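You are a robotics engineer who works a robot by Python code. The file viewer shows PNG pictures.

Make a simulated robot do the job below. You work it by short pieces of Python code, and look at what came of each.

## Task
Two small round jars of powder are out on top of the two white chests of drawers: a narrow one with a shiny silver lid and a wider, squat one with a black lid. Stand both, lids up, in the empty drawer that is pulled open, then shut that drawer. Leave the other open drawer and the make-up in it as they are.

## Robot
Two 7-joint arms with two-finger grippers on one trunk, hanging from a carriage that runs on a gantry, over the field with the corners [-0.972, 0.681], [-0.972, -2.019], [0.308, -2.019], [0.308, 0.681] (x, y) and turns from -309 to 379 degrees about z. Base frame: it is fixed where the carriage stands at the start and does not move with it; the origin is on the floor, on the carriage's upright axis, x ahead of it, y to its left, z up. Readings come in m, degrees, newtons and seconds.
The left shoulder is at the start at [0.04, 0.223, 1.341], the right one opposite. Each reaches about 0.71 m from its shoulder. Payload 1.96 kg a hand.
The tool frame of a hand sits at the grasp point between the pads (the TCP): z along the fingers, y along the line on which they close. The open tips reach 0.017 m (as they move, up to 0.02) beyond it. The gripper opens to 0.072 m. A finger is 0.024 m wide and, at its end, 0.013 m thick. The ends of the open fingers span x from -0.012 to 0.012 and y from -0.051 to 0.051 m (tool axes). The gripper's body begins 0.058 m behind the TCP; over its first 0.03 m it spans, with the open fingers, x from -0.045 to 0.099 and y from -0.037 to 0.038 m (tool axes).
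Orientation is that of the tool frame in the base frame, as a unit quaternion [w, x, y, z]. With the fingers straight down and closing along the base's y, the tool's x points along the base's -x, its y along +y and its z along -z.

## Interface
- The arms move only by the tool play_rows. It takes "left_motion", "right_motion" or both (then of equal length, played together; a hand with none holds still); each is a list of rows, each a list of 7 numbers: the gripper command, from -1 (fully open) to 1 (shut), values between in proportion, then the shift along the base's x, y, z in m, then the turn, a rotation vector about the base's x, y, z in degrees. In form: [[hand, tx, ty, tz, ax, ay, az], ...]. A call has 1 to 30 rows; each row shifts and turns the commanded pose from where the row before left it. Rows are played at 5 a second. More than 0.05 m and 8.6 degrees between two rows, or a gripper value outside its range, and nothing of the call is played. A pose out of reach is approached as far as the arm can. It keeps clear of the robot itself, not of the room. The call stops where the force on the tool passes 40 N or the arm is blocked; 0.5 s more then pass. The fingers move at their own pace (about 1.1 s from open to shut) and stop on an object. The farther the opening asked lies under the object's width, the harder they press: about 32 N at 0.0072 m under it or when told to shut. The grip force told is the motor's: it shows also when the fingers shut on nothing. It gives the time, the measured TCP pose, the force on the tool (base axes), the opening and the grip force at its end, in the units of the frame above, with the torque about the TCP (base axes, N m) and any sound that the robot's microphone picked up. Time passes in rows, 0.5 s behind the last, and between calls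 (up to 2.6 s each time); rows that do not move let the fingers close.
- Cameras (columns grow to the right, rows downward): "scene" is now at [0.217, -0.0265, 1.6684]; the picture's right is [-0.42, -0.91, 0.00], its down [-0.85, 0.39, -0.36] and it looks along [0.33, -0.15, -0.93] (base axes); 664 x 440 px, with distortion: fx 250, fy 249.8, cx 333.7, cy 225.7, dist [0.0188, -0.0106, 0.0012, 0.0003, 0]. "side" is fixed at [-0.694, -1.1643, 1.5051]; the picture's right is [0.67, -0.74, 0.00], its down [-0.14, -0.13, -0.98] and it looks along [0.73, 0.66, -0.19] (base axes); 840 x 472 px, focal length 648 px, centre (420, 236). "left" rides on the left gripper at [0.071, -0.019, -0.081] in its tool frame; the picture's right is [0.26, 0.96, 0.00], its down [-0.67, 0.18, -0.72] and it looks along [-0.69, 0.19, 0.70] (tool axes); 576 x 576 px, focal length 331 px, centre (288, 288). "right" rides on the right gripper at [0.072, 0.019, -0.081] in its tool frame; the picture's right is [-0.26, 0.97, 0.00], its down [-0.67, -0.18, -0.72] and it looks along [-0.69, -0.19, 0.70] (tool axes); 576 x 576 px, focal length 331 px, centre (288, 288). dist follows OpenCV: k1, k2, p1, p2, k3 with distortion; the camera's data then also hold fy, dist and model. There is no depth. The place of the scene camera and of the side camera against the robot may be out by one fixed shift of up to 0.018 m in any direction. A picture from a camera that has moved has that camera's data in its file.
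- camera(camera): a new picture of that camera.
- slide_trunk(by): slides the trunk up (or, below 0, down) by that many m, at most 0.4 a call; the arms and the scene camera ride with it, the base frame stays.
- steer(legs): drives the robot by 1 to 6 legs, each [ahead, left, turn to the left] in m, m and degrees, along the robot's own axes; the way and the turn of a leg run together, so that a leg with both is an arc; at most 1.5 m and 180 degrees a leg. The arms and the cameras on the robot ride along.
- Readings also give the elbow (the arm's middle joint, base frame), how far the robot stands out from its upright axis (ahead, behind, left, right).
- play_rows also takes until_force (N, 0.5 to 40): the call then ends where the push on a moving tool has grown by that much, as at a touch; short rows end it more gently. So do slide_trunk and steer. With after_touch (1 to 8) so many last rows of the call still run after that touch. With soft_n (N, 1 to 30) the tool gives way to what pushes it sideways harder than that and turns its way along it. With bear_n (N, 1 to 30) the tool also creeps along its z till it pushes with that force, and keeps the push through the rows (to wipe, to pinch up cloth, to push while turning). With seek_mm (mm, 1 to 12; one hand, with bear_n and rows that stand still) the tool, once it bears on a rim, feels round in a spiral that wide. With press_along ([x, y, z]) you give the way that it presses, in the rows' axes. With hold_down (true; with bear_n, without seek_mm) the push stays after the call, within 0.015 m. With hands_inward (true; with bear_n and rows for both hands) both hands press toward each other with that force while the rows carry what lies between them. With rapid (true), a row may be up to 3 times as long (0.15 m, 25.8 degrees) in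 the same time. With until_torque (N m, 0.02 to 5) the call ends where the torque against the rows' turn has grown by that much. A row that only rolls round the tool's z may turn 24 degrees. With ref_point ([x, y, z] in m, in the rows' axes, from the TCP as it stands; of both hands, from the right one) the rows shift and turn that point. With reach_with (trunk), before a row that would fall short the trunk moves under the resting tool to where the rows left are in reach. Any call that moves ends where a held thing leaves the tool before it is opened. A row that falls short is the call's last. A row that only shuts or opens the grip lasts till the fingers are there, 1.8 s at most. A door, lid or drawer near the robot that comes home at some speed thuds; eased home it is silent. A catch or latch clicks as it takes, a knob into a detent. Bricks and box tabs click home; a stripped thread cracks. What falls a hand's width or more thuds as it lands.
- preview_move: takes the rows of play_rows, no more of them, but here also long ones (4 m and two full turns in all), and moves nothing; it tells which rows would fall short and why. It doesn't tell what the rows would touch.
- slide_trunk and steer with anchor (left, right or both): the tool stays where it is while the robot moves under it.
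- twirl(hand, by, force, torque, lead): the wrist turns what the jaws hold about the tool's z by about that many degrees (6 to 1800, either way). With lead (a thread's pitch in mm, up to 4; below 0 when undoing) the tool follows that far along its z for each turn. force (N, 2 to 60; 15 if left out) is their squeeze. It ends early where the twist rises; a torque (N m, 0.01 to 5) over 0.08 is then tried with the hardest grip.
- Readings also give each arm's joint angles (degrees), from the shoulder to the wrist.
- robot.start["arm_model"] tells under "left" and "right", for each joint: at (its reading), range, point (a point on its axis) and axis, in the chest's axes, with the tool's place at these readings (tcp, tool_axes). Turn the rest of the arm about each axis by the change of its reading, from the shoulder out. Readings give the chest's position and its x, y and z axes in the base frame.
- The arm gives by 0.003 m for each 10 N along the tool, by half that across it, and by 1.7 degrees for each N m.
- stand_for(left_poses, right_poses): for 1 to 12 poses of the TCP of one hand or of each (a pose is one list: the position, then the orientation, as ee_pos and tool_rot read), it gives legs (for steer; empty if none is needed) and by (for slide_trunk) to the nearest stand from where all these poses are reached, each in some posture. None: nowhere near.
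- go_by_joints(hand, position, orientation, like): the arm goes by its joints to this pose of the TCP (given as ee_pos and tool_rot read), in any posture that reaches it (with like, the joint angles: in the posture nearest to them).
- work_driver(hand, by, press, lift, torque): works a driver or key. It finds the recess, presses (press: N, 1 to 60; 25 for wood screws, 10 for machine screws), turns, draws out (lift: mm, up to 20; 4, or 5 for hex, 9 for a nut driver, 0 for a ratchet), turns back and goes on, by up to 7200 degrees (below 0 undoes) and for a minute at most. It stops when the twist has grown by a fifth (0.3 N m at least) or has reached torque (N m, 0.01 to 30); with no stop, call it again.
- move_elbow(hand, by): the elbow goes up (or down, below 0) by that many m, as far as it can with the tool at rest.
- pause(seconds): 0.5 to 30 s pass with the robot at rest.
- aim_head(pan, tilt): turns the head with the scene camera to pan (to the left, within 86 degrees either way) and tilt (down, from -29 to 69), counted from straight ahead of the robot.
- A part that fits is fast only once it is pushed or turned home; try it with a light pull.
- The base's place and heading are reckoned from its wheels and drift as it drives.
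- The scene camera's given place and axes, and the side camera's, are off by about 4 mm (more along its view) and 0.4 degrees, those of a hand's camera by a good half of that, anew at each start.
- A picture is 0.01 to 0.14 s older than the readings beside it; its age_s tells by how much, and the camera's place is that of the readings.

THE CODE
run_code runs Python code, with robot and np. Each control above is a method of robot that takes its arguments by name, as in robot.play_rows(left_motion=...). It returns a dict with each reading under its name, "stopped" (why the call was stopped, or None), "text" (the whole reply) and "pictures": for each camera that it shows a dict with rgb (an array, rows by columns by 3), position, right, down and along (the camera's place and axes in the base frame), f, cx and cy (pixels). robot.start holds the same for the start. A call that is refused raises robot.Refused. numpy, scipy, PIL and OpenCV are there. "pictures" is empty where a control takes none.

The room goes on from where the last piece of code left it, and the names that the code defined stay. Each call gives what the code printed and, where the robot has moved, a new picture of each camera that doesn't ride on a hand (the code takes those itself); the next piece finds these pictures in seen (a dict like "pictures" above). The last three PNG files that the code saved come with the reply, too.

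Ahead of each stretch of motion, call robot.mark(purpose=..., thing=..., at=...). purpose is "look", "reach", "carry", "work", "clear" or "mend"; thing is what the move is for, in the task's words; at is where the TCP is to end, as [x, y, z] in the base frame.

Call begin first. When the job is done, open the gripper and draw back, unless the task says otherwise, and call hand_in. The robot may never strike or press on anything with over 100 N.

Request:
begin()

```text
The code runs in /workdir/runs/start0.
clock: 0.0
left_ee_pos: [0.3669, 0.0354, 1.4248]
left_tool_rot: [0.0, -0.001, 1.0, -0.001]
left_ft_force: [-0.4, 0.1, -0.1]
left_moment: [-0.03, 0.01, 0.02]
left_gripper_width: 0.0721
left_grip_force: 0.1
left_joint angles: [164.4, -9.5, 34.4, 74.2, 27.9, -87.4, 7.7]
left_elbow: [0.1318, 0.1662, 1.5798]
right_ee_pos: [0.4423, -0.2667, 1.3879]
right_tool_rot: [0.0, 0.0, 1.0, 0.001]
right_ft_force: [1.1, 0.5, 0.3]
right_moment: [0.01, 0.01, 0.0]
right_gripper_width: 0.072
right_grip_force: 0.1
right_joint angles: [156.7, 2.5, -5.9, 74.3, -0.4, -82.3, -6.0]
right_elbow: [0.1687, -0.2392, 1.5685]
trunk travel left (down, up): [-0.744, 0.096]
robot x, y, heading: [-0.0018, 0.0036, -0.0]
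stands out: [0.486, 0.094, 0.281, 0.319]
chest position: [-0.0006, 0.0001, 1.3418]
chest axes: [[1.0, 0.0, 0.0], [0.0, 1.0, 0.0], [0.0, 0.0, 1.0]]
head pan, tilt: [-24.9, 68.8]
at 0 s; pictures: scene, side
```

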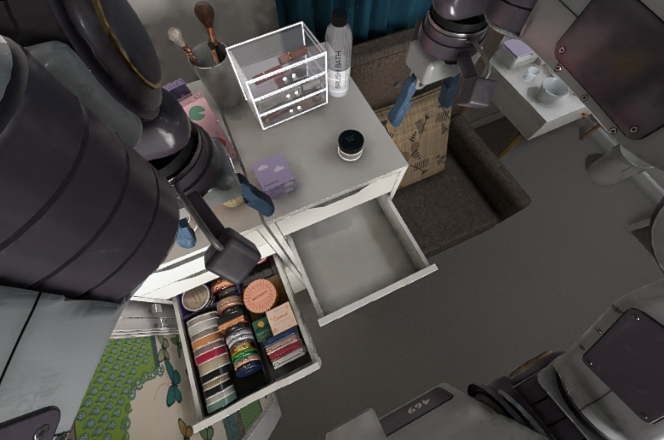

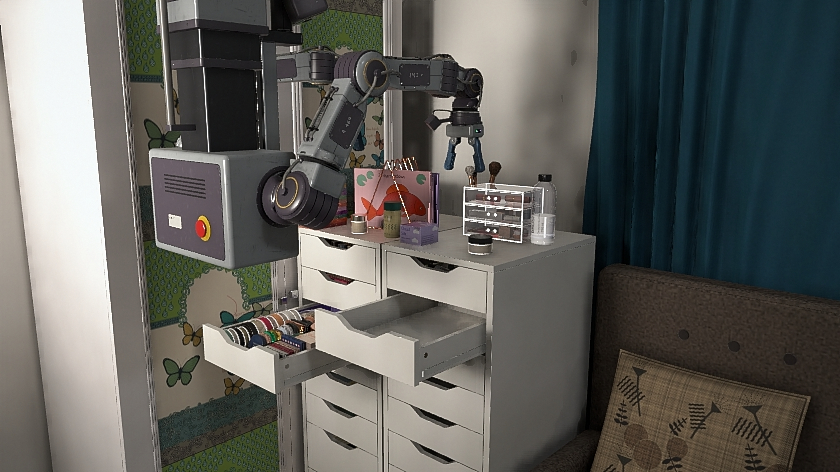

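```python
from PIL import Image
import cv2
print(robot.start.keys())
P=robot.start['pictures']
for k,v in P.items():
    print(k,{a:(b if a!='rgb' else b.shape) for a,b in v.items()})
print(robot.start['arm_model'])
def save(pic,name,box=None,s=1):
    im=Image.fromarray(np.asarray(pic['rgb']).astype(np.uint8))
    if box: im=im.crop(box)
    if s!=1: im=im.resize((int(im.width*s),int(im.height*s)),Image.BICUBIC)
    im.save(name)
save(P['side'],'a.png',(280,140,620,400),4)
L=robot.camera(camera='left');R=robot.camera(camera='right')
print(L['text'])
save(L['pictures']['left'],'b.png',s=1.5);save(R['pictures']['right'],'c.png',s=1.5)
```

```text
dict_keys(['stopped', 'text', 'clock', 'left_ee_pos', 'left_tool_rot', 'left_ft_force', 'left_moment', 'left_gripper_width', 'left_grip_force', 'left_joint angles', 'left_elbow', 'right_ee_pos', 'right_tool_rot', 'right_ft_force', 'right_moment', 'right_gripper_width', 'right_grip_force', 'right_joint angles', 'right_elbow', 'trunk travel left (down, up)', 'robot x, y, heading', 'stands out', 'chest position', 'chest axes', 'head pan, tilt', 'pictures', 'arm_model'])
scene {'position': array([ 0.217 , -0.0265,  1.6684]), 'right': array([-0.4215, -0.9068,  0.    ]), 'down': array([-0.8452,  0.3929, -0.3624]), 'along': array([ 0.3286, -0.1527, -0.932 ]), 'f': 250.0, 'cx': 333.7, 'cy': 225.7, 'fy': 249.8, 'dist': array([ 0.0188, -0.0106,  0.0012,  0.0003,  0.    ]), 'model': 'radial', 'age_s': 0.095, 'rgb': (440, 664, 3)}
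right {'position': array([ 0.3692, -0.2489,  1.4687]), 'right': array([2.621e-01, 9.651e-01, 5.000e-04]), 'down': array([ 0.6737, -0.1833,  0.716 ]), 'along': array([ 0.691 , -0.1874, -0.6981]), 'f': 331.1, 'cx': 288.0, 'cy': 288.0, 'age_s': 0.075, 'rgb': (576, 576, 3)}
left {'position': array([0.2938, 0.0161, 1.5043]), 'right': array([-2.612e-01,  9.652e-01, -2.000e-04]), 'down': array([0.6748, 0.1829, 0.715 ]), 'along': array([ 0.6903,  0.1866, -0.6991]), 'f': 331.1, 'cx': 288.0, 'cy': 288.0, 'age_s': 0.09, 'rgb': (576, 576, 3)}
side {'position': array([-0.694 , -1.1643,  1.5051]), 'right': array([ 0.674 , -0.7388,  0.    ]), 'down': array([-0.1409, -0.1285, -0.9817]), 'along': array([ 0.7252,  0.6616, -0.1907]), 'f': 648.4, 'cx': 420.0, 'cy': 236.0, 'age_s': 0.074, 'rgb': (472, 840, 3)}
{'left': {'at': [164.38, -9.48, 34.42, 74.16, 27.89, -87.38, 7.67], 'range': [[-66.0, 170.0], [-23.0, 147.0], [-147.0, 147.0], [2.0, 144.0], [-84.0, 84.0], [-115.0, 115.0], [-172.0, 172.0]], 'point': [[0.04, 0.1579, 0.0], [0.04, 0.2227, 0.0], [0.0608, 0.2098, 0.0743], [0.1306, 0.1643, 0.2389], [0.2976, 0.0455, 0.2584], [0.3663, 0.0363, 0.2552], [0.3663, 0.0363, 0.2002]], 'axis': [[0.0, -1.0, 0.0], [-0.9631, 0.0, 0.2692], [-0.2655, 0.1647, -0.9499], [0.581, 0.8136, -0.0213], [0.0454, -0.0062, 0.999], [-0.1334, -0.9911, -0.0001], [0.0002, -0.0001, 1.0]], 'slides': [False, False, False, False, False, False, False], 'tcp': [0.3663, 0.0363, 0.0822], 'tool_axes': [[-1.0, -0.0001, 0.0002], [-0.0001, 1.0, 0.0001], [-0.0002, 0.0001, -1.0]]}, 'right': {'at': [156.73, 2.5, -5.94, 74.29, -0.43, -82.31, -6.03], 'range': [[-66.0, 170.0], [-23.0, 147.0], [-147.0, 147.0], [2.0, 144.0], [-84.0, 84.0], [-115.0, 115.0], [-172.0, 172.0]], 'point': [[0.04, -0.1579, 0.0], [0.04, -0.2227, 0.0], [0.0709, -0.2261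, 0.0718], [0.1682, -0.2369, 0.2282], [0.3727, -0.26, 0.2284], [0.4411, -0.2673, 0.2191], [0.4411, -0.2673, 0.1641]], 'axis': [[0.0, -1.0, 0.0], [0.9187, 0.0, -0.395], [0.3946, -0.0437, 0.9178], [0.1122, 0.9937, -0.001], [-0.1329, 0.014, -0.991], [-0.1049, -0.9945, 0.0], [0.0001, 0.0, -1.0]], 'slides': [False, False, False, False, False, False, False], 'tcp': [0.4412, -0.2673, 0.0461], 'tool_axes': [[-1.0, -0.0001, -0.0001], [-0.0001, 1.0, 0.0], [0.0001, 0.0, -1.0]]}}
taken
at 0 s; pictures: a.png, b.png, c.png
```

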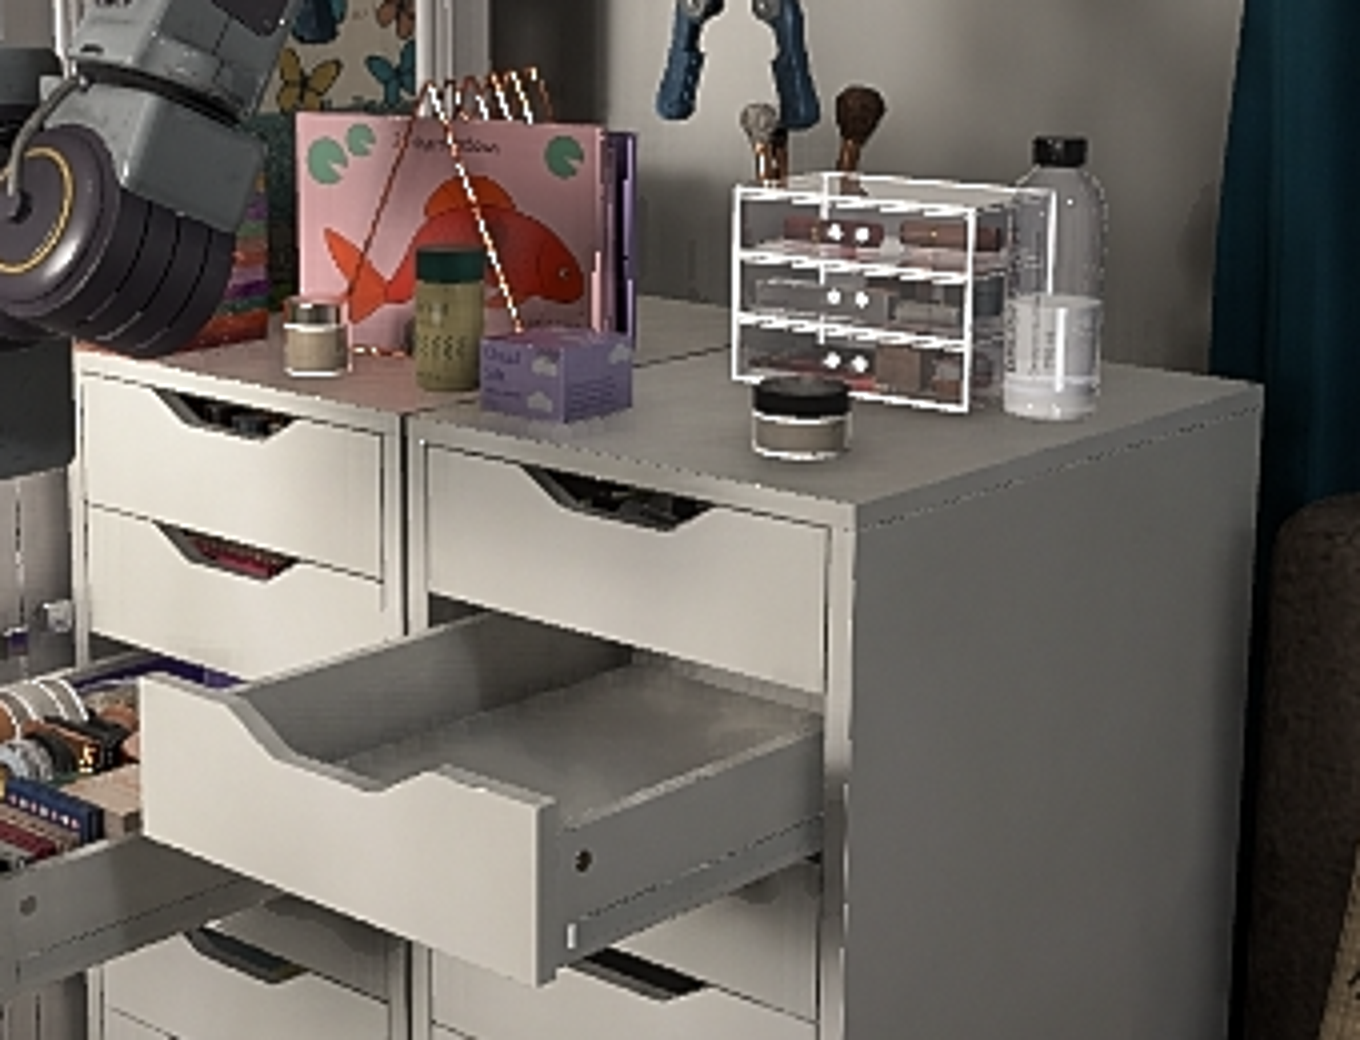

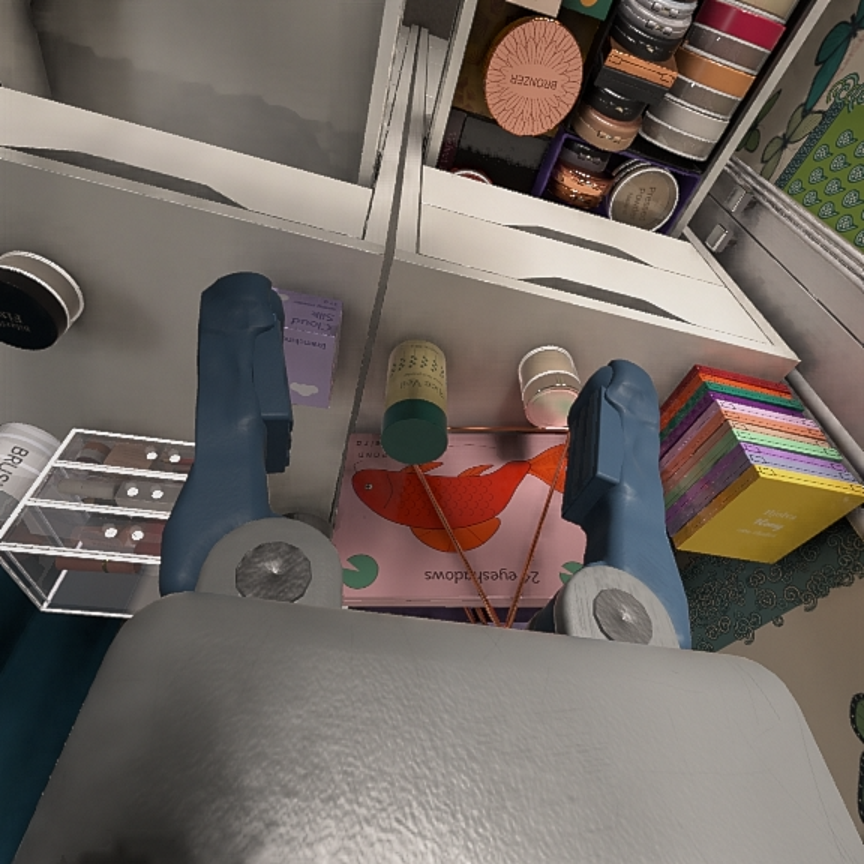

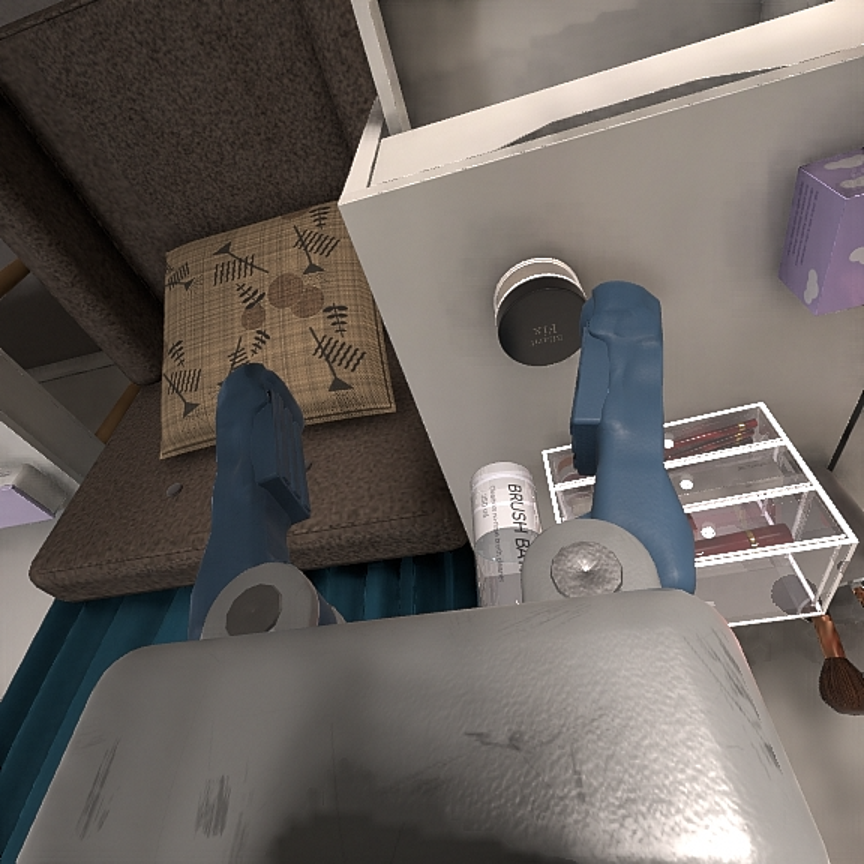

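```python
from PIL import ImageDraw
PL=L['pictures']['left'];PR=R['pictures']['right'];PS=P['scene'];PD=P['side']
def ray(p,u,v):
    if 'dist' in p:
        K=np.array([[p['f'],0,p['cx']],[0,p['fy'],p['cy']],[0,0,1]])
        x,y=cv2.undistortPoints(np.array([[[u,v]]],float),K,np.array(p['dist']))[0,0]
    else:
        x=(u-p['cx'])/p['f'];y=(v-p['cy'])/p['f']
    d=x*np.array(p['right'])+y*np.array(p['down'])+np.array(p['along'])
    return np.array(p['position']),d/np.linalg.norm(d)
def proj(p,X):
    d=np.array(X)-p['position'];z=d@p['along'];x=d@p['right']/z;y=d@p['down']/z
    if 'dist' in p:
        k1,k2,p1,p2,k3=p['dist'];r2=x*x+y*y;c=1+k1*r2+k2*r2*r2+k3*r2**3
        x,y=x*c+2*p1*x*y+p2*(r2+2*x*x),y*c+p1*(r2+2*y*y)+2*p2*x*y
        return np.array([p['cx']+p['f']*x,p['cy']+p['fy']*y])
    return np.array([p['cx']+p['f']*x,p['cy']+p['f']*y])
def tri(*obs):
    A=np.zeros((3,3));b=np.zeros(3);rs=[]
    for p,u,v in obs:
        o,d=ray(p,u,v);M=np.eye(3)-np.outer(d,d);A+=M;b+=M@o;rs.append((o,M))
    X=np.linalg.solve(A,b)
    return X.round(4),[round(float(np.linalg.norm(M@(X-o))),4) for o,M in rs]
def onz(p,u,v,z):
    o,d=ray(p,u,v);return (o+d*(z-o[2])/d[2]).round(4)
def onx(p,u,v,x):
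    o,d=ray(p,u,v);return (o+d*(x-o[0])/d[0]).round(4)
def grid(pic,name,box,s,step=10,pts=None,gain=1):
    a=np.clip(np.asarray(pic['rgb']).astype(float)*gain,0,255).astype(np.uint8)
    im=Image.fromarray(a).crop(box)
    im=im.resize((int(im.width*s),int(im.height*s)),Image.BICUBIC)
    d=ImageDraw.Draw(im)
    for u in range((box[0]//step+1)*step,box[2],step):
        x=(u-box[0]+.5)*s;d.line([(x,0),(x,8)],fill=(255,255,0));d.text((x-8,10),str(u),fill=(255,255,0))
        for v in range((box[1]//step+1)*step,box[3],step):
            y=(v-box[1]+.5)*s;d.ellipse([x-1,y-1,x+1,y+1],fill=(0,255,255))
    for v in range((box[1]//step+1)*step,box[3],step):
        y=(v-box[1]+.5)*s;d.line([(0,y),(8,y)],fill=(255,255,0));d.text((10,y-5),str(v),fill=(255,255,0))
    if pts is not None:
        for X in pts:
            u,v=proj(pic,X);x=(u-box[0]+.5)*s;y=(v-box[1]+.5)*s
            d.ellipse([x-1.5,y-1.5,x+1.5,y+1.5],fill=(255,0,0))
    if name: im.save(name)
    return im
grid(PS,'a.png',(220,110,460,340),5)
grid(PL,'b.png',(0,40,440,340),3,20)
grid(PR,'c.png',(200,0,576,280),3.5,20)
```

```text
at 0 s; pictures: a.png, b.png, c.png
```

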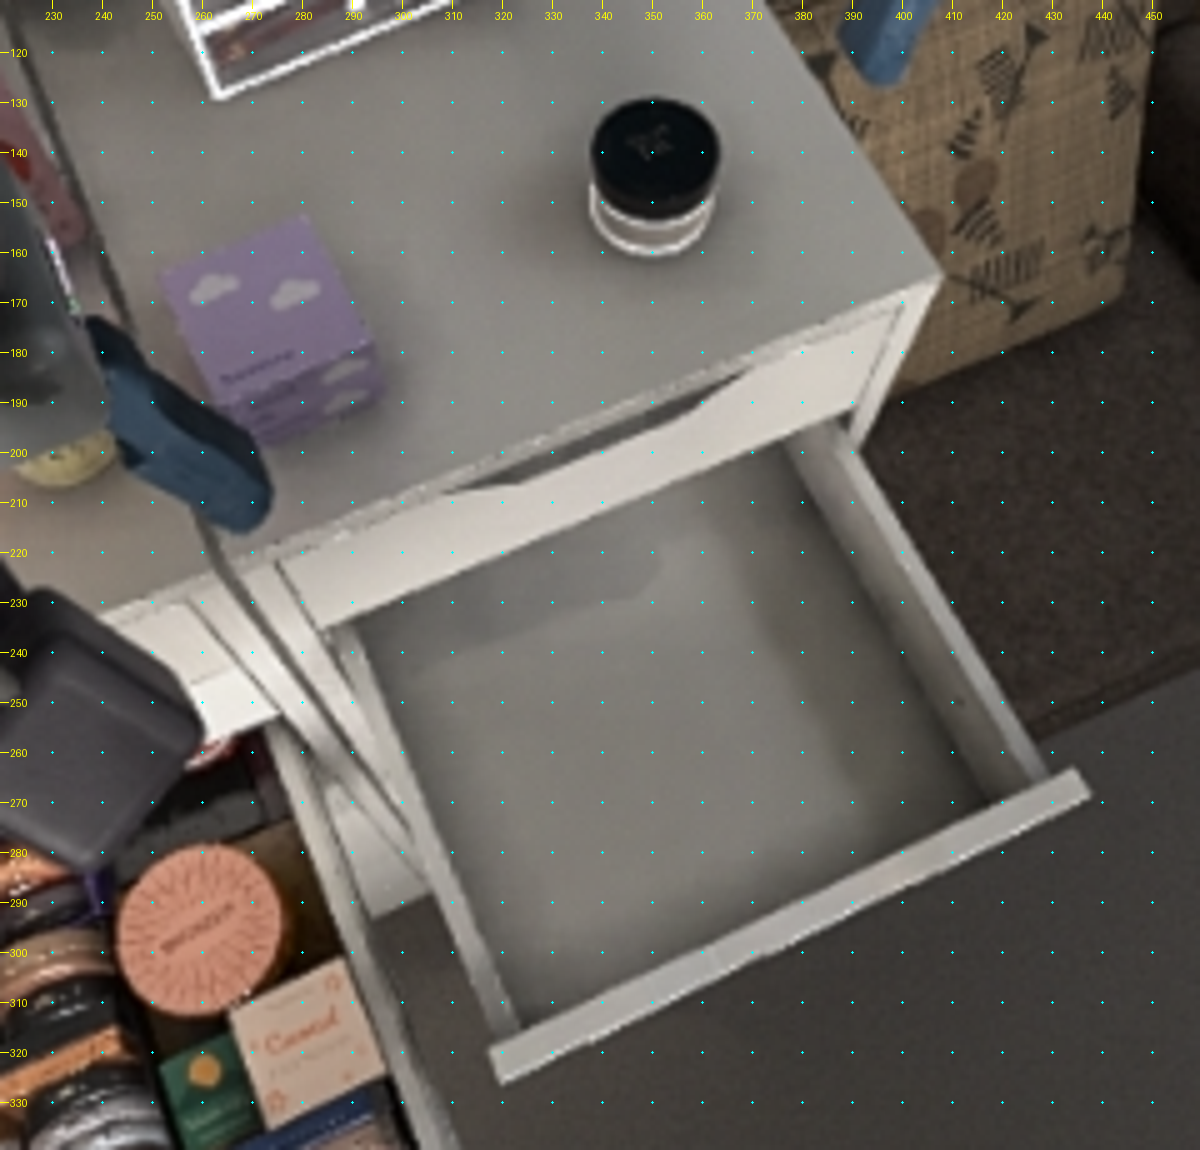

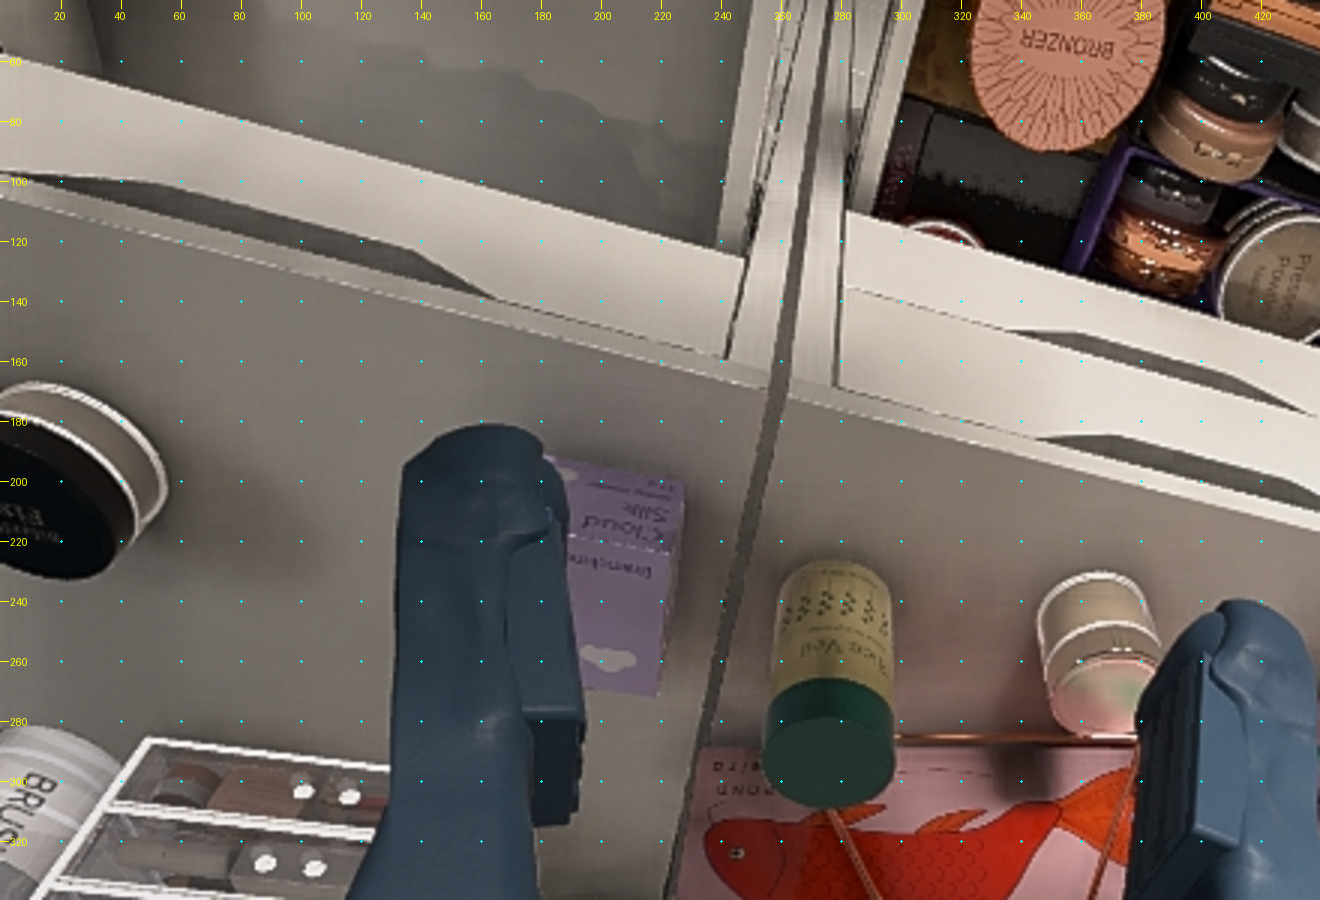

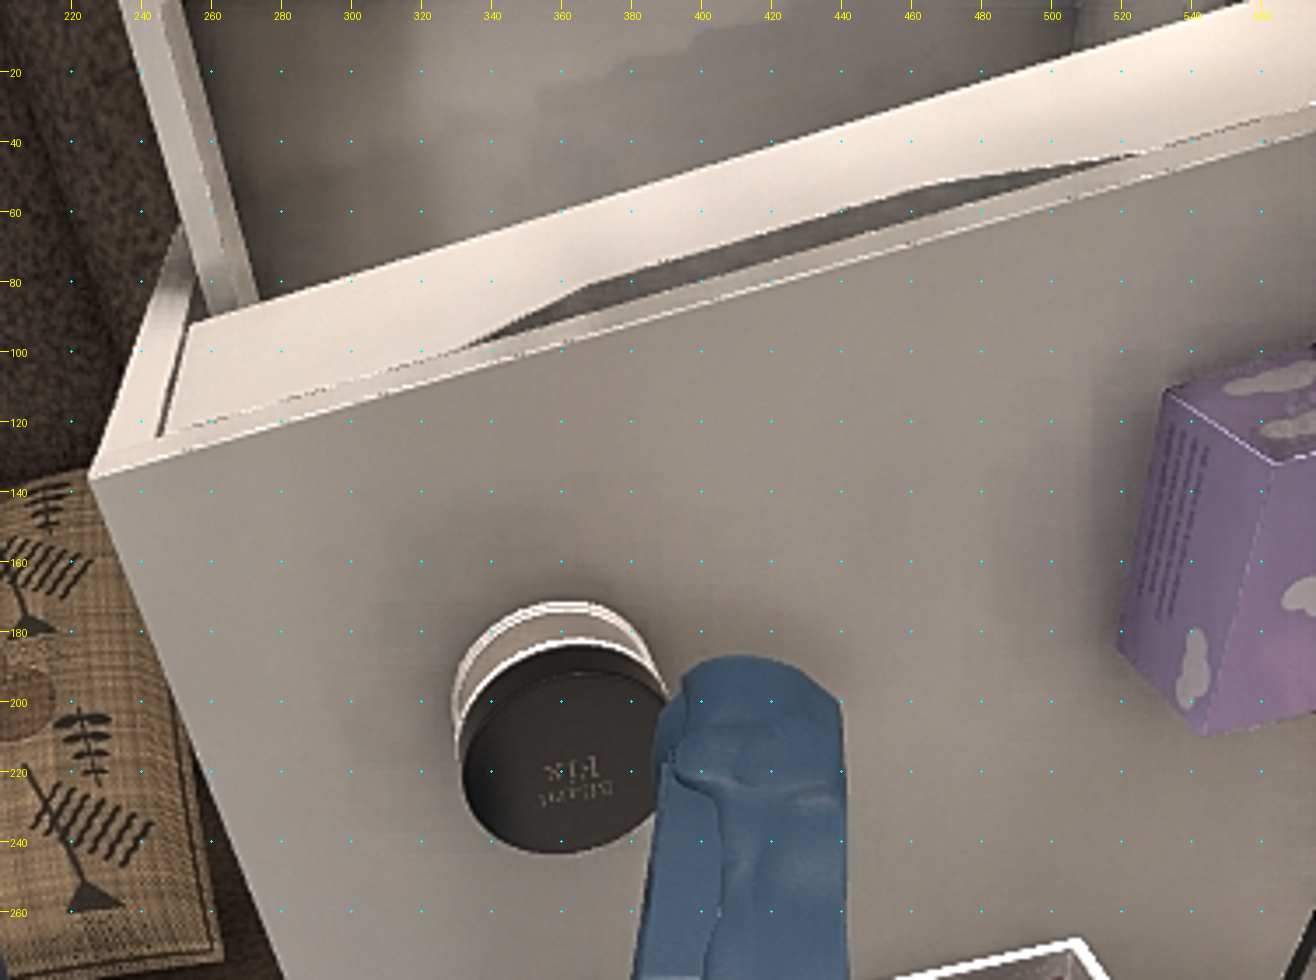

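```python
grid(PD,'a.png',(335,190,510,290),7)
grid(PD,'b.png',(300,280,510,400),6)
grid(PL,'c.png',(320,205,420,305),10)
print('corner R top', tri((PR,225.3,136.5),(PS,407.8,164.5)),tri((PR,225.3,136.5),(PD,493,266)),tri((PS,407.8,164.5),(PD,493,266)))
print('notch left', tri((PL,165,139),(PR,525,43.5)), tri((PL,165,139),(PR,525,43.5),(PS,308,207.5)))
print('acrylic bottom right', tri((PL,49,286.5),(PR,362.5,301.5)))
print('Fix', tri((PL,9,212),(PR,363,219.5)),tri((PL,9,212),(PR,363,219.5),(PS,350,139.5)))
print('box bottom front right',tri((PR,532.5,111),(PS,296.8,187.5)),tri((PR,532.5,111),(PD,421,245)))
```

```text
corner R top (array([ 0.4657, -0.3352,  1.1633]), [0.0028, 0.0028]) (array([ 0.4664, -0.3319,  1.1621]), [0.0032, 0.0032]) (array([ 0.4611, -0.3341,  1.1635]), [0.0021, 0.0021])
notch left (array([ 0.471 , -0.0758,  1.1348]), [0.0019, 0.0019]) (array([ 0.4708, -0.0768,  1.1363]), [0.0026, 0.0017, 0.0017])
acrylic bottom right (array([ 0.7315, -0.2386,  1.1552]), [0.0014, 0.0014])
Fix (array([ 0.5684, -0.2264,  1.1916]), [0.0007, 0.0007]) (array([ 0.5667, -0.2276,  1.1933]), [0.0022, 0.0016, 0.0033])
box bottom front right (array([ 0.5178, -0.0721,  1.162 ]), [0.0003, 0.0003]) (array([ 0.5146, -0.0702,  1.1644]), [0.0038, 0.0038])
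at 0 s; pictures: a.png, b.png, c.png
```

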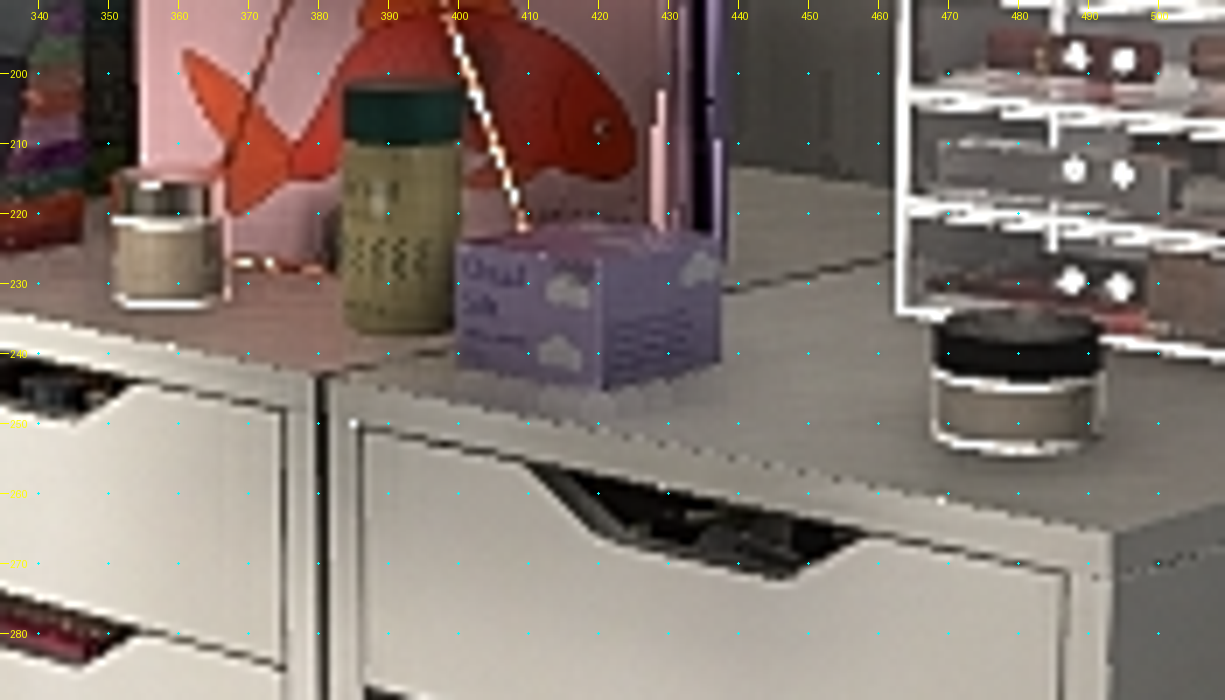

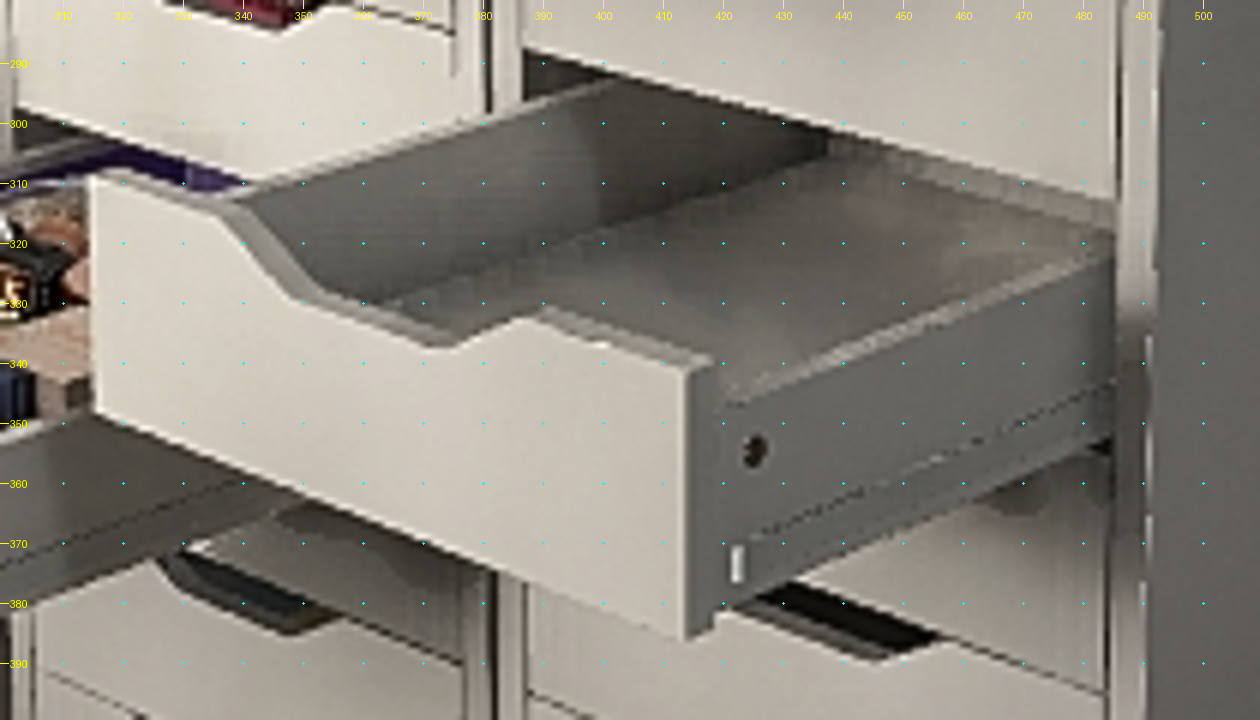

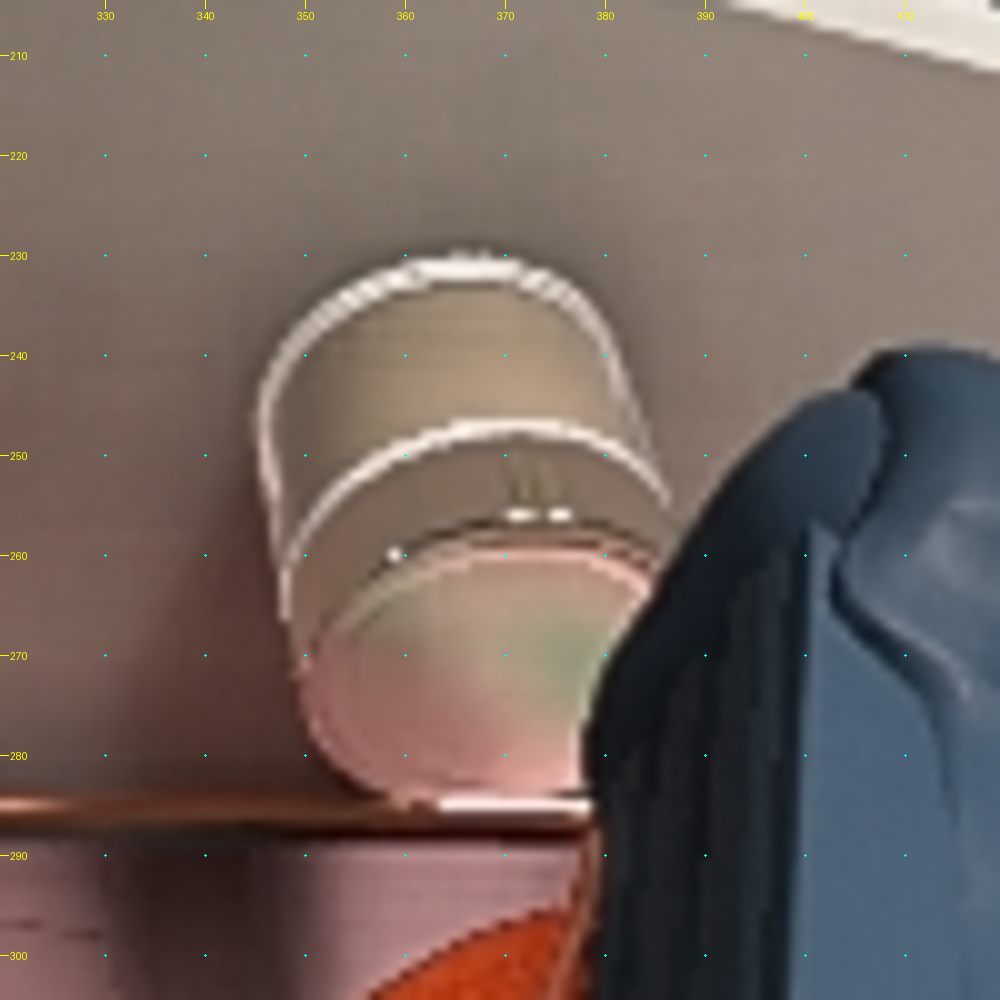

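```python
from scipy.optimize import least_squares
from scipy.spatial.transform import Rotation as Rot
cams={'L':PL,'R':PR,'S':PS,'D':PD}
obs={
'cornR':dict(R=(225.3,136.5),S=(407.8,164.5),D=(493,266)),
'cornL':dict(L=(255.5,168.5),S=(264,221.8),D=(381.5,243.2)),
'acrR':dict(L=(49,286.5),R=(362.5,301.5),D=(521.7,242)),
'acrL':dict(R=(507.5,269),S=(263.3,128.5),D=(463.2,234.5)),
'tdTR':dict(R=(244.5,124.3),S=(400,170.5),D=(487,271.2)),
'tdTL':dict(L=(241.5,159),S=(275,222),D=(385.7,250.5)),
'tdBL':dict(L=(247.8,125.7),S=(285,235.5),D=(386.5,287.5)),
'tdBR':dict(R=(253.7,92),S=(389.5,191.5),D=(485.5,312.5)),
'dfTL':dict(S=(320,326.3),D=(314.5,309)),
'dfTR':dict(S=(437.8,268.5),D=(414,341)),
'boxBFR':dict(R=(532.5,111),S=(296.8,187.5),D=(420.7,245.2)),
'boxTFR':dict(R=(564,132),S=(293.5,177.5),D=(420.3,226.3)),
'boxTBR':dict(R=(544,209.5),S=(280.3,152),D=(437.3,223)),
'boxTBL':dict(L=(218.5,271),S=(251.5,164.5)),
'boxTFL':dict(L=(226.5,224.5),D=(400,223.5)),
'fix':dict(L=(9,212),R=(363,219.5),S=(350,139.5)),
'green':dict(L=(275.5,293.5),D=(392,201.3)),
'silver':dict(L=(369,272),D=(358,214.5)),
'bronzer':dict(L=(355.5,50),S=(259.3,295.3)),
}
def adj(p,x):
    q=dict(p);Rm=Rot.from_rotvec(x[3:]).as_matrix()
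    q['position']=p['position']+x[:3]
    for k in('right','down','along'):q[k]=Rm@p[k]
    return q
names=list(obs);ck=list(cams)
X0=np.array([tri(*[(cams[c],*uv) for c,uv in obs[n].items()])[0] for n in names])
def res(x):
    C={c:adj(cams[c],x[6*i:6*i+6]) for i,c in enumerate(ck)};X=x[24:].reshape(-1,3);r=[]
    for n,Xi in zip(names,X):
        for c,uv in obs[n].items(): r+=list((proj(C[c],Xi)-uv)/0.6)
    for i,c in enumerate(ck):
        sp,sr=(0.002,0.2) if c in'LR' else (0.008,0.35)
        r+=list(x[6*i:6*i+3]/sp)+list(x[6*i+3:6*i+6]/np.radians(sr))
    D=dict(zip(names,X))
    for a,b in[('cornR','cornL'),('cornR','boxBFR'),('tdTR','tdTL'),('tdBR','tdBL'),('dfTL','dfTR'),('acrR','acrL')]: r.append((D[a][2]-D[b][2])/0.0007)
    return np.array(r)
s=least_squares(res,np.r_[np.zeros(24),X0.ravel()],x_scale=0.001)
C={c:adj(cams[c],s.x[6*i:6*i+6]) for i,c in enumerate(ck)}
print(s.cost)
for i,c in enumerate(ck):print(c,s.x[6*i:6*i+3].round(4),np.degrees(s.x[6*i+3:6*i+6]).round(2))
for n,X in zip(names,s.x[24:].reshape(-1,3)):print(n,X.round(4))
```

```text
21.10934032539099
L [ 0.0011 -0.0008  0.0006] [ 0.   -0.02 -0.03]
R [-0.001   0.0009 -0.0002] [ 0.03  0.07 -0.03]
S [ 0.0012  0.001  -0.0041] [ 0.   -0.04  0.43]
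D [-0.0018 -0.0033 -0.0026] [-0.18  0.01 -0.16]
cornR [ 0.4691 -0.3351  1.1558]
cornL [0.468  0.0252 1.1558]
acrR [ 0.7295 -0.2381  1.1567]
acrL [ 0.7159 -0.0531  1.1566]
tdTR [ 0.4689 -0.3179  1.1395]
tdTL [0.4682 0.0076 1.1395]
tdBL [0.4682 0.0056 1.0398]
tdBR [ 0.469  -0.3157  1.0399]
dfTL [0.2263 0.0056 1.0374]
dfTR [ 0.2267 -0.3161  1.0375]
boxBFR [ 0.5196 -0.0679  1.156 ]
boxTFR [ 0.5189 -0.0684  1.2044]
boxTBR [ 0.5911 -0.0648  1.2045]
boxTBL [0.5913 0.0045 1.198 ]
boxTFL [0.5153 0.0049 1.2033]
fix [ 0.5663 -0.2255  1.1941]
green [0.5559 0.0713 1.253 ]
silver [0.5354 0.1833 1.2075]
bronzer [0.3578 0.1195 1.0036]
at 0 s; pictures: none, as the robot has not moved
```

```python
def circ(c,r,z,n=48): return [np.array([c[0]+r*np.cos(a),c[1]+r*np.sin(a),z]) for a in np.linspace(0,2*np.pi,n,endpoint=False)]
def fitc(p,uvs,z):
    Q=np.array([onz(p,u,v,z)[:2] for u,v in uvs])
    f=least_squares(lambda x:np.linalg.norm(Q-x[:2],axis=1)-x[2],[*Q.mean(0),0.02]);return f.x.round(4)
ZT=1.156
print('black bottom',fitc(C['R'],[(328.5,200),(332,188),(340,178.5),(350,173),(360,171.3),(370,172.3),(380,178.5)],ZT))
print('black top',fitc(C['R'],[(331.5,222),(340,238),(357,243.5),(375,239.5),(386,232),(365,190.7),(350,194),(340,201.5)],1.194))
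print('silver bottom',fitc(C['L'],[(345,246),(350,236.5),(357,231.7),(366,230),(374,231.5),(380,237)],ZT))
print('silver top',fitc(C['L'],[(349.7,272),(352,279.5),(360,284.7),(360,260.5),(372,257.7),(383,261)],1.2075))
print('green bottom',fitc(C['L'],[(258.5,242),(266,230),(279,226),(291,230),(296.5,240)],ZT))
for n,uv in dict(wireL=(300,286),wireR=(378,285.5),palL=(233,289),palR=(378,288.5),books1=(464,243),books2=(441,268),books3=(525,255),cornerLL=(533,240)).items(): print(n,onz(C['L'],*uv,ZT))
# drawer
def ony(p,u,v,y):
    o,d=ray(p,u,v);return (o+d*(y-o[1])/d[1]).round(4)
for n,uv in dict(sideTop=(422,347),sideTop2=(485,321.5),bot=(422,381),bot2=(485,352)).items(): print(n,ony(C['D'],*uv,-0.305))
print('front bottom',onx(C['D'],414,386,0.2265),onx(C['D'],315.5,348.5,0.2265),'notch',onx(C['D'],348,329.5,0.2265),onx(C['D'],372.5,337.7,0.2265))
for n,uv in dict(inL=(324,315),inL2=(290,234),inR=(425.5,266.5),inR2=(385,194.5),outR=(429.5,265)).items(): print(n,onz(C['S'],*uv,1.025))
print('inner front',onz(C['S'],317.3,319.5,1.0375),onz(C['S'],434,263,1.0375))
for uv in[(361,330.5),(400,317.5),(437,305.5)]: print('floor',ony(C['D'],*uv,-0.018))
BK=np.array([0.565,-0.2255]);SV=np.array([0.5354,0.1833])
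pts=circ(BK,.032,ZT)+circ(BK,.032,1.194)+circ(SV,.0225,ZT)+circ(SV,.0225,1.2075)
grid(C['D'],'a.png',(335,190,510,290),7,pts=pts);grid(C['R'],'b.png',(310,155,410,255),8,pts=pts);grid(C['L'],'c.png',(320,205,420,305),8,pts=pts)
```

```text
black bottom [ 0.5645 -0.2259  0.0298]
black top [ 0.5648 -0.2258  0.0306]
silver bottom [0.5341 0.1833 0.0238]
silver top [0.536  0.1825 0.0229]
green bottom [0.5592 0.0728 0.0252]
wireL [0.6308 0.1246 1.156 ]
wireR [0.5993 0.2369 1.156 ]
palL [0.6634 0.0286 1.156 ]
palR [0.6052 0.2398 1.156 ]
books1 [0.4966 0.3109 1.156 ]
books2 [0.5437 0.3074 1.156 ]
books3 [0.4927 0.4044 1.156 ]
cornerLL [0.4687 0.3952 1.156 ]
sideTop [ 0.2628 -0.305   1.0118]
sideTop2 [ 0.4834 -0.305   1.013 ]
bot [ 0.2631 -0.305   0.9357]
bot2 [ 0.4861 -0.305   0.9367]
front bottom [ 0.2265 -0.3157  0.9397] [0.2265 0.0053 0.9383] notch [ 0.2265 -0.1134  1.0142] [ 0.2265 -0.1931  1.0145]
inL [ 0.245  -0.0118  1.025 ]
inL2 [ 0.4721 -0.0108  1.025 ]
inR [ 0.2446 -0.2967  1.025 ]
inR2 [ 0.4715 -0.3031  1.025 ]
outR [ 0.2437 -0.3081  1.025 ]
inner front [0.2419 0.0062 1.0375] [ 0.2429 -0.3157  1.0375]
floor [ 0.353  -0.018   0.9563]
floor [ 0.4938 -0.018   0.9561]
floor [ 0.6448 -0.018   0.9549]
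at 0 s; pictures: a.png, b.png, c.png
```

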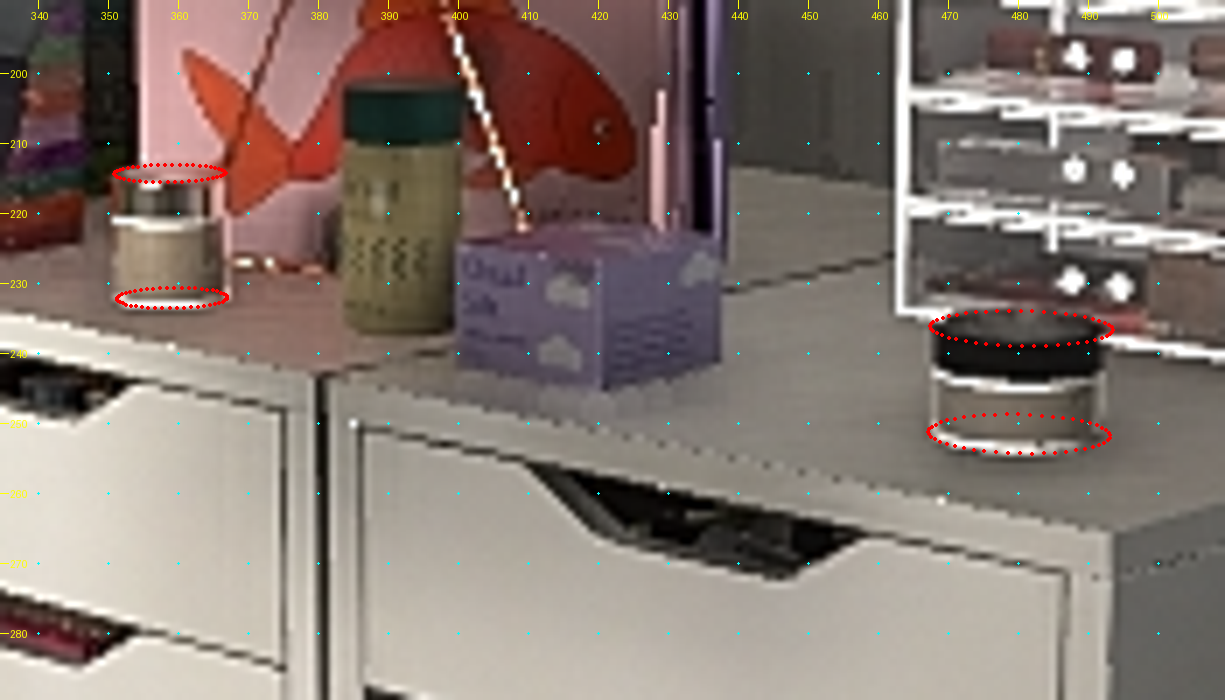

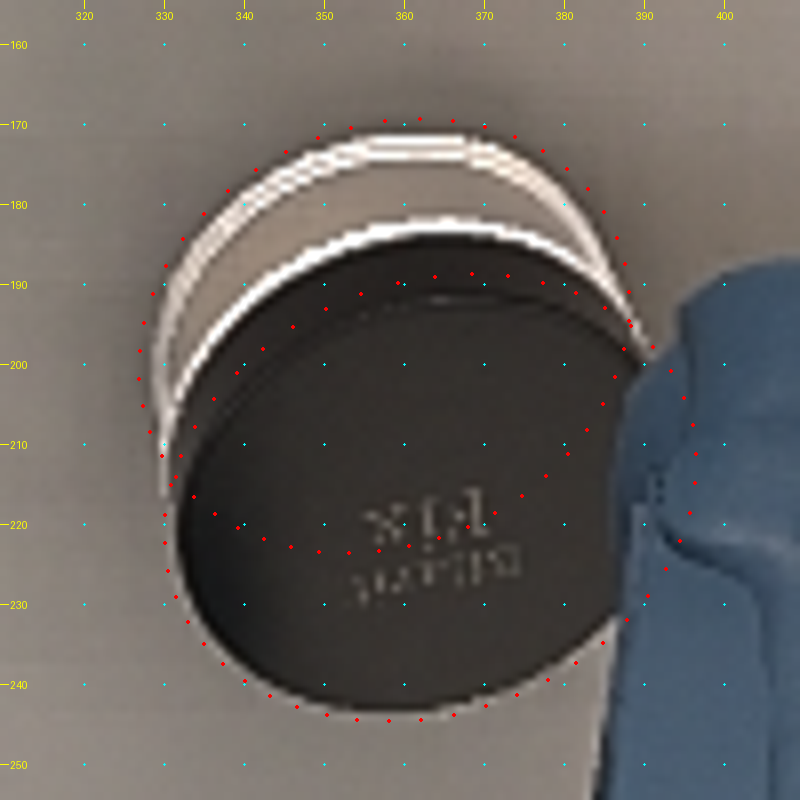

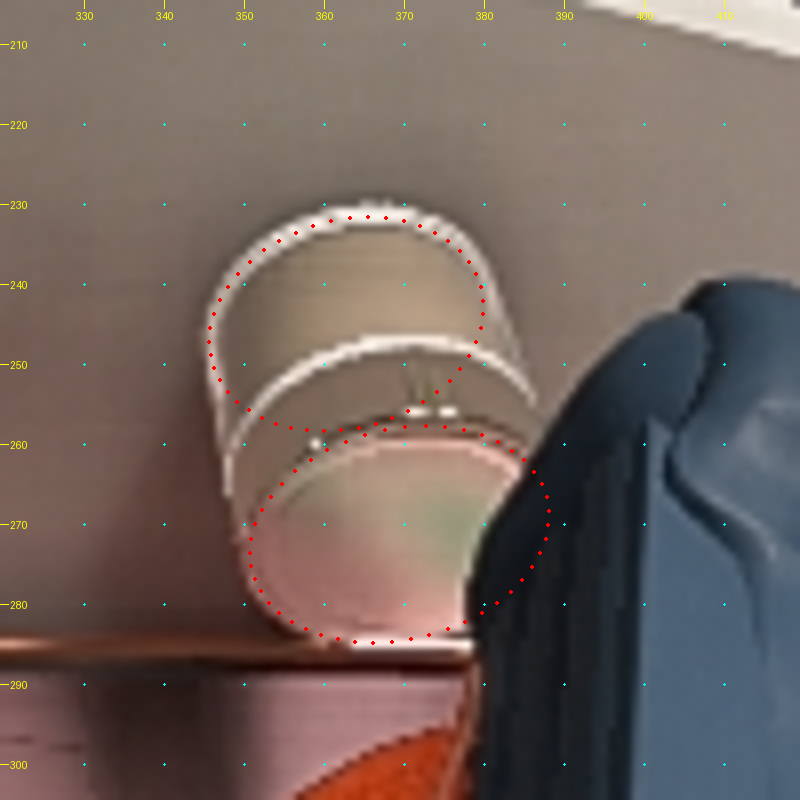

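```python
BK=np.array([0.5647,-0.2258]);SV=np.array([0.535,0.183])
print('wire apex',tri((C['L'],336,421),(C['D'],388,161)))
print('lily R',tri((C['L'],240,381),(C['D'],420.7,179.3)))
print('lily L',tri((C['L'],383,383),(C['D'],370,175)))
print('eye',tri((C['L'],245,324),(C['D'],420.5,207.5)))
def q2R(q): return Rot.from_quat([q[1],q[2],q[3],q[0]])
def R2q(r): x,y,z,w=r.as_quat();return [w,x,y,z]
DOWN=q2R([0,0,1,0])
def ori(tilt=0,yaw=0): return Rot.from_euler('z',yaw,degrees=True)*Rot.from_euler('y',-tilt,degrees=True)*DOWN
print(ori(15).apply([0,0,1]))
def longrows(p0,r0,wps):
    rows=[];p=np.array(p0);r=r0
    for g,p1,r1 in wps:
        rows.append([g,*(np.array(p1)-p),*np.degrees((r1*r.inv()).as_rotvec())]);p=np.array(p1);r=r1
    return [[float(a) for a in x] for x in rows]
S0=robot.start
o=ori(12)
wl=[(-1,[0.515,0.183,1.26],o),(-1,[0.535,0.183,1.182],o),(-1,[0.52,0.183,1.23],o),(-1,[0.40,0.12,1.23],o),(-1,[0.385,-0.095,1.1],o),(-1,[0.385,-0.095,0.975],o),(-1,[0.37,-0.095,1.1],o),(-1,[0.34,0.15,1.25],o)]
print(robot.preview_move(left_motion=longrows(S0['left_ee_pos'],q2R(S0['left_tool_rot']),wl))['text'])
o=ori(0)
wr=[(-1,[0.5647,-0.2258,1.25],o),(-1,[0.5647,-0.2258,1.178],o),(-1,[0.55,-0.2258,1.22],o),(-1,[0.385,-0.21,1.21],o),(-1,[0.385,-0.21,0.972],o),(-1,[0.37,-0.21,1.1],o),(-1,[0.2,-0.21,1.1],ori(20)),(-1,[0.19,-0.2,0.99],ori(35)),(-1,[0.3,-0.2,0.99],ori(40)),(-1,[0.45,-0.2,0.99],ori(40))]
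print(robot.preview_move(right_motion=longrows(S0['right_ee_pos'],q2R(S0['right_tool_rot']),wr))['text'])
```

```text
wire apex (array([0.6327, 0.1616, 1.3541]), [0.0003, 0.0003])
lily R (array([0.6555, 0.0542, 1.3081]), [0.0011, 0.0011])
lily L (array([0.6134, 0.2179, 1.3109]), [0.0003, 0.0003])
eye (array([0.6508, 0.0514, 1.2278]), [0.0, 0.0])
[ 0.25881905  0.         -0.96592583]
every row is in reach
right hand would fall short: row 7, 8, 9 (row 7: joint 4 at its end (1 is at the shoulder); short by 0.08 m and 10.0 degrees; another posture of the arm reaches the last pose; with reach_with the robot looks for a place from which the rows are in reach)
at 0 s; pictures: scene, side
```

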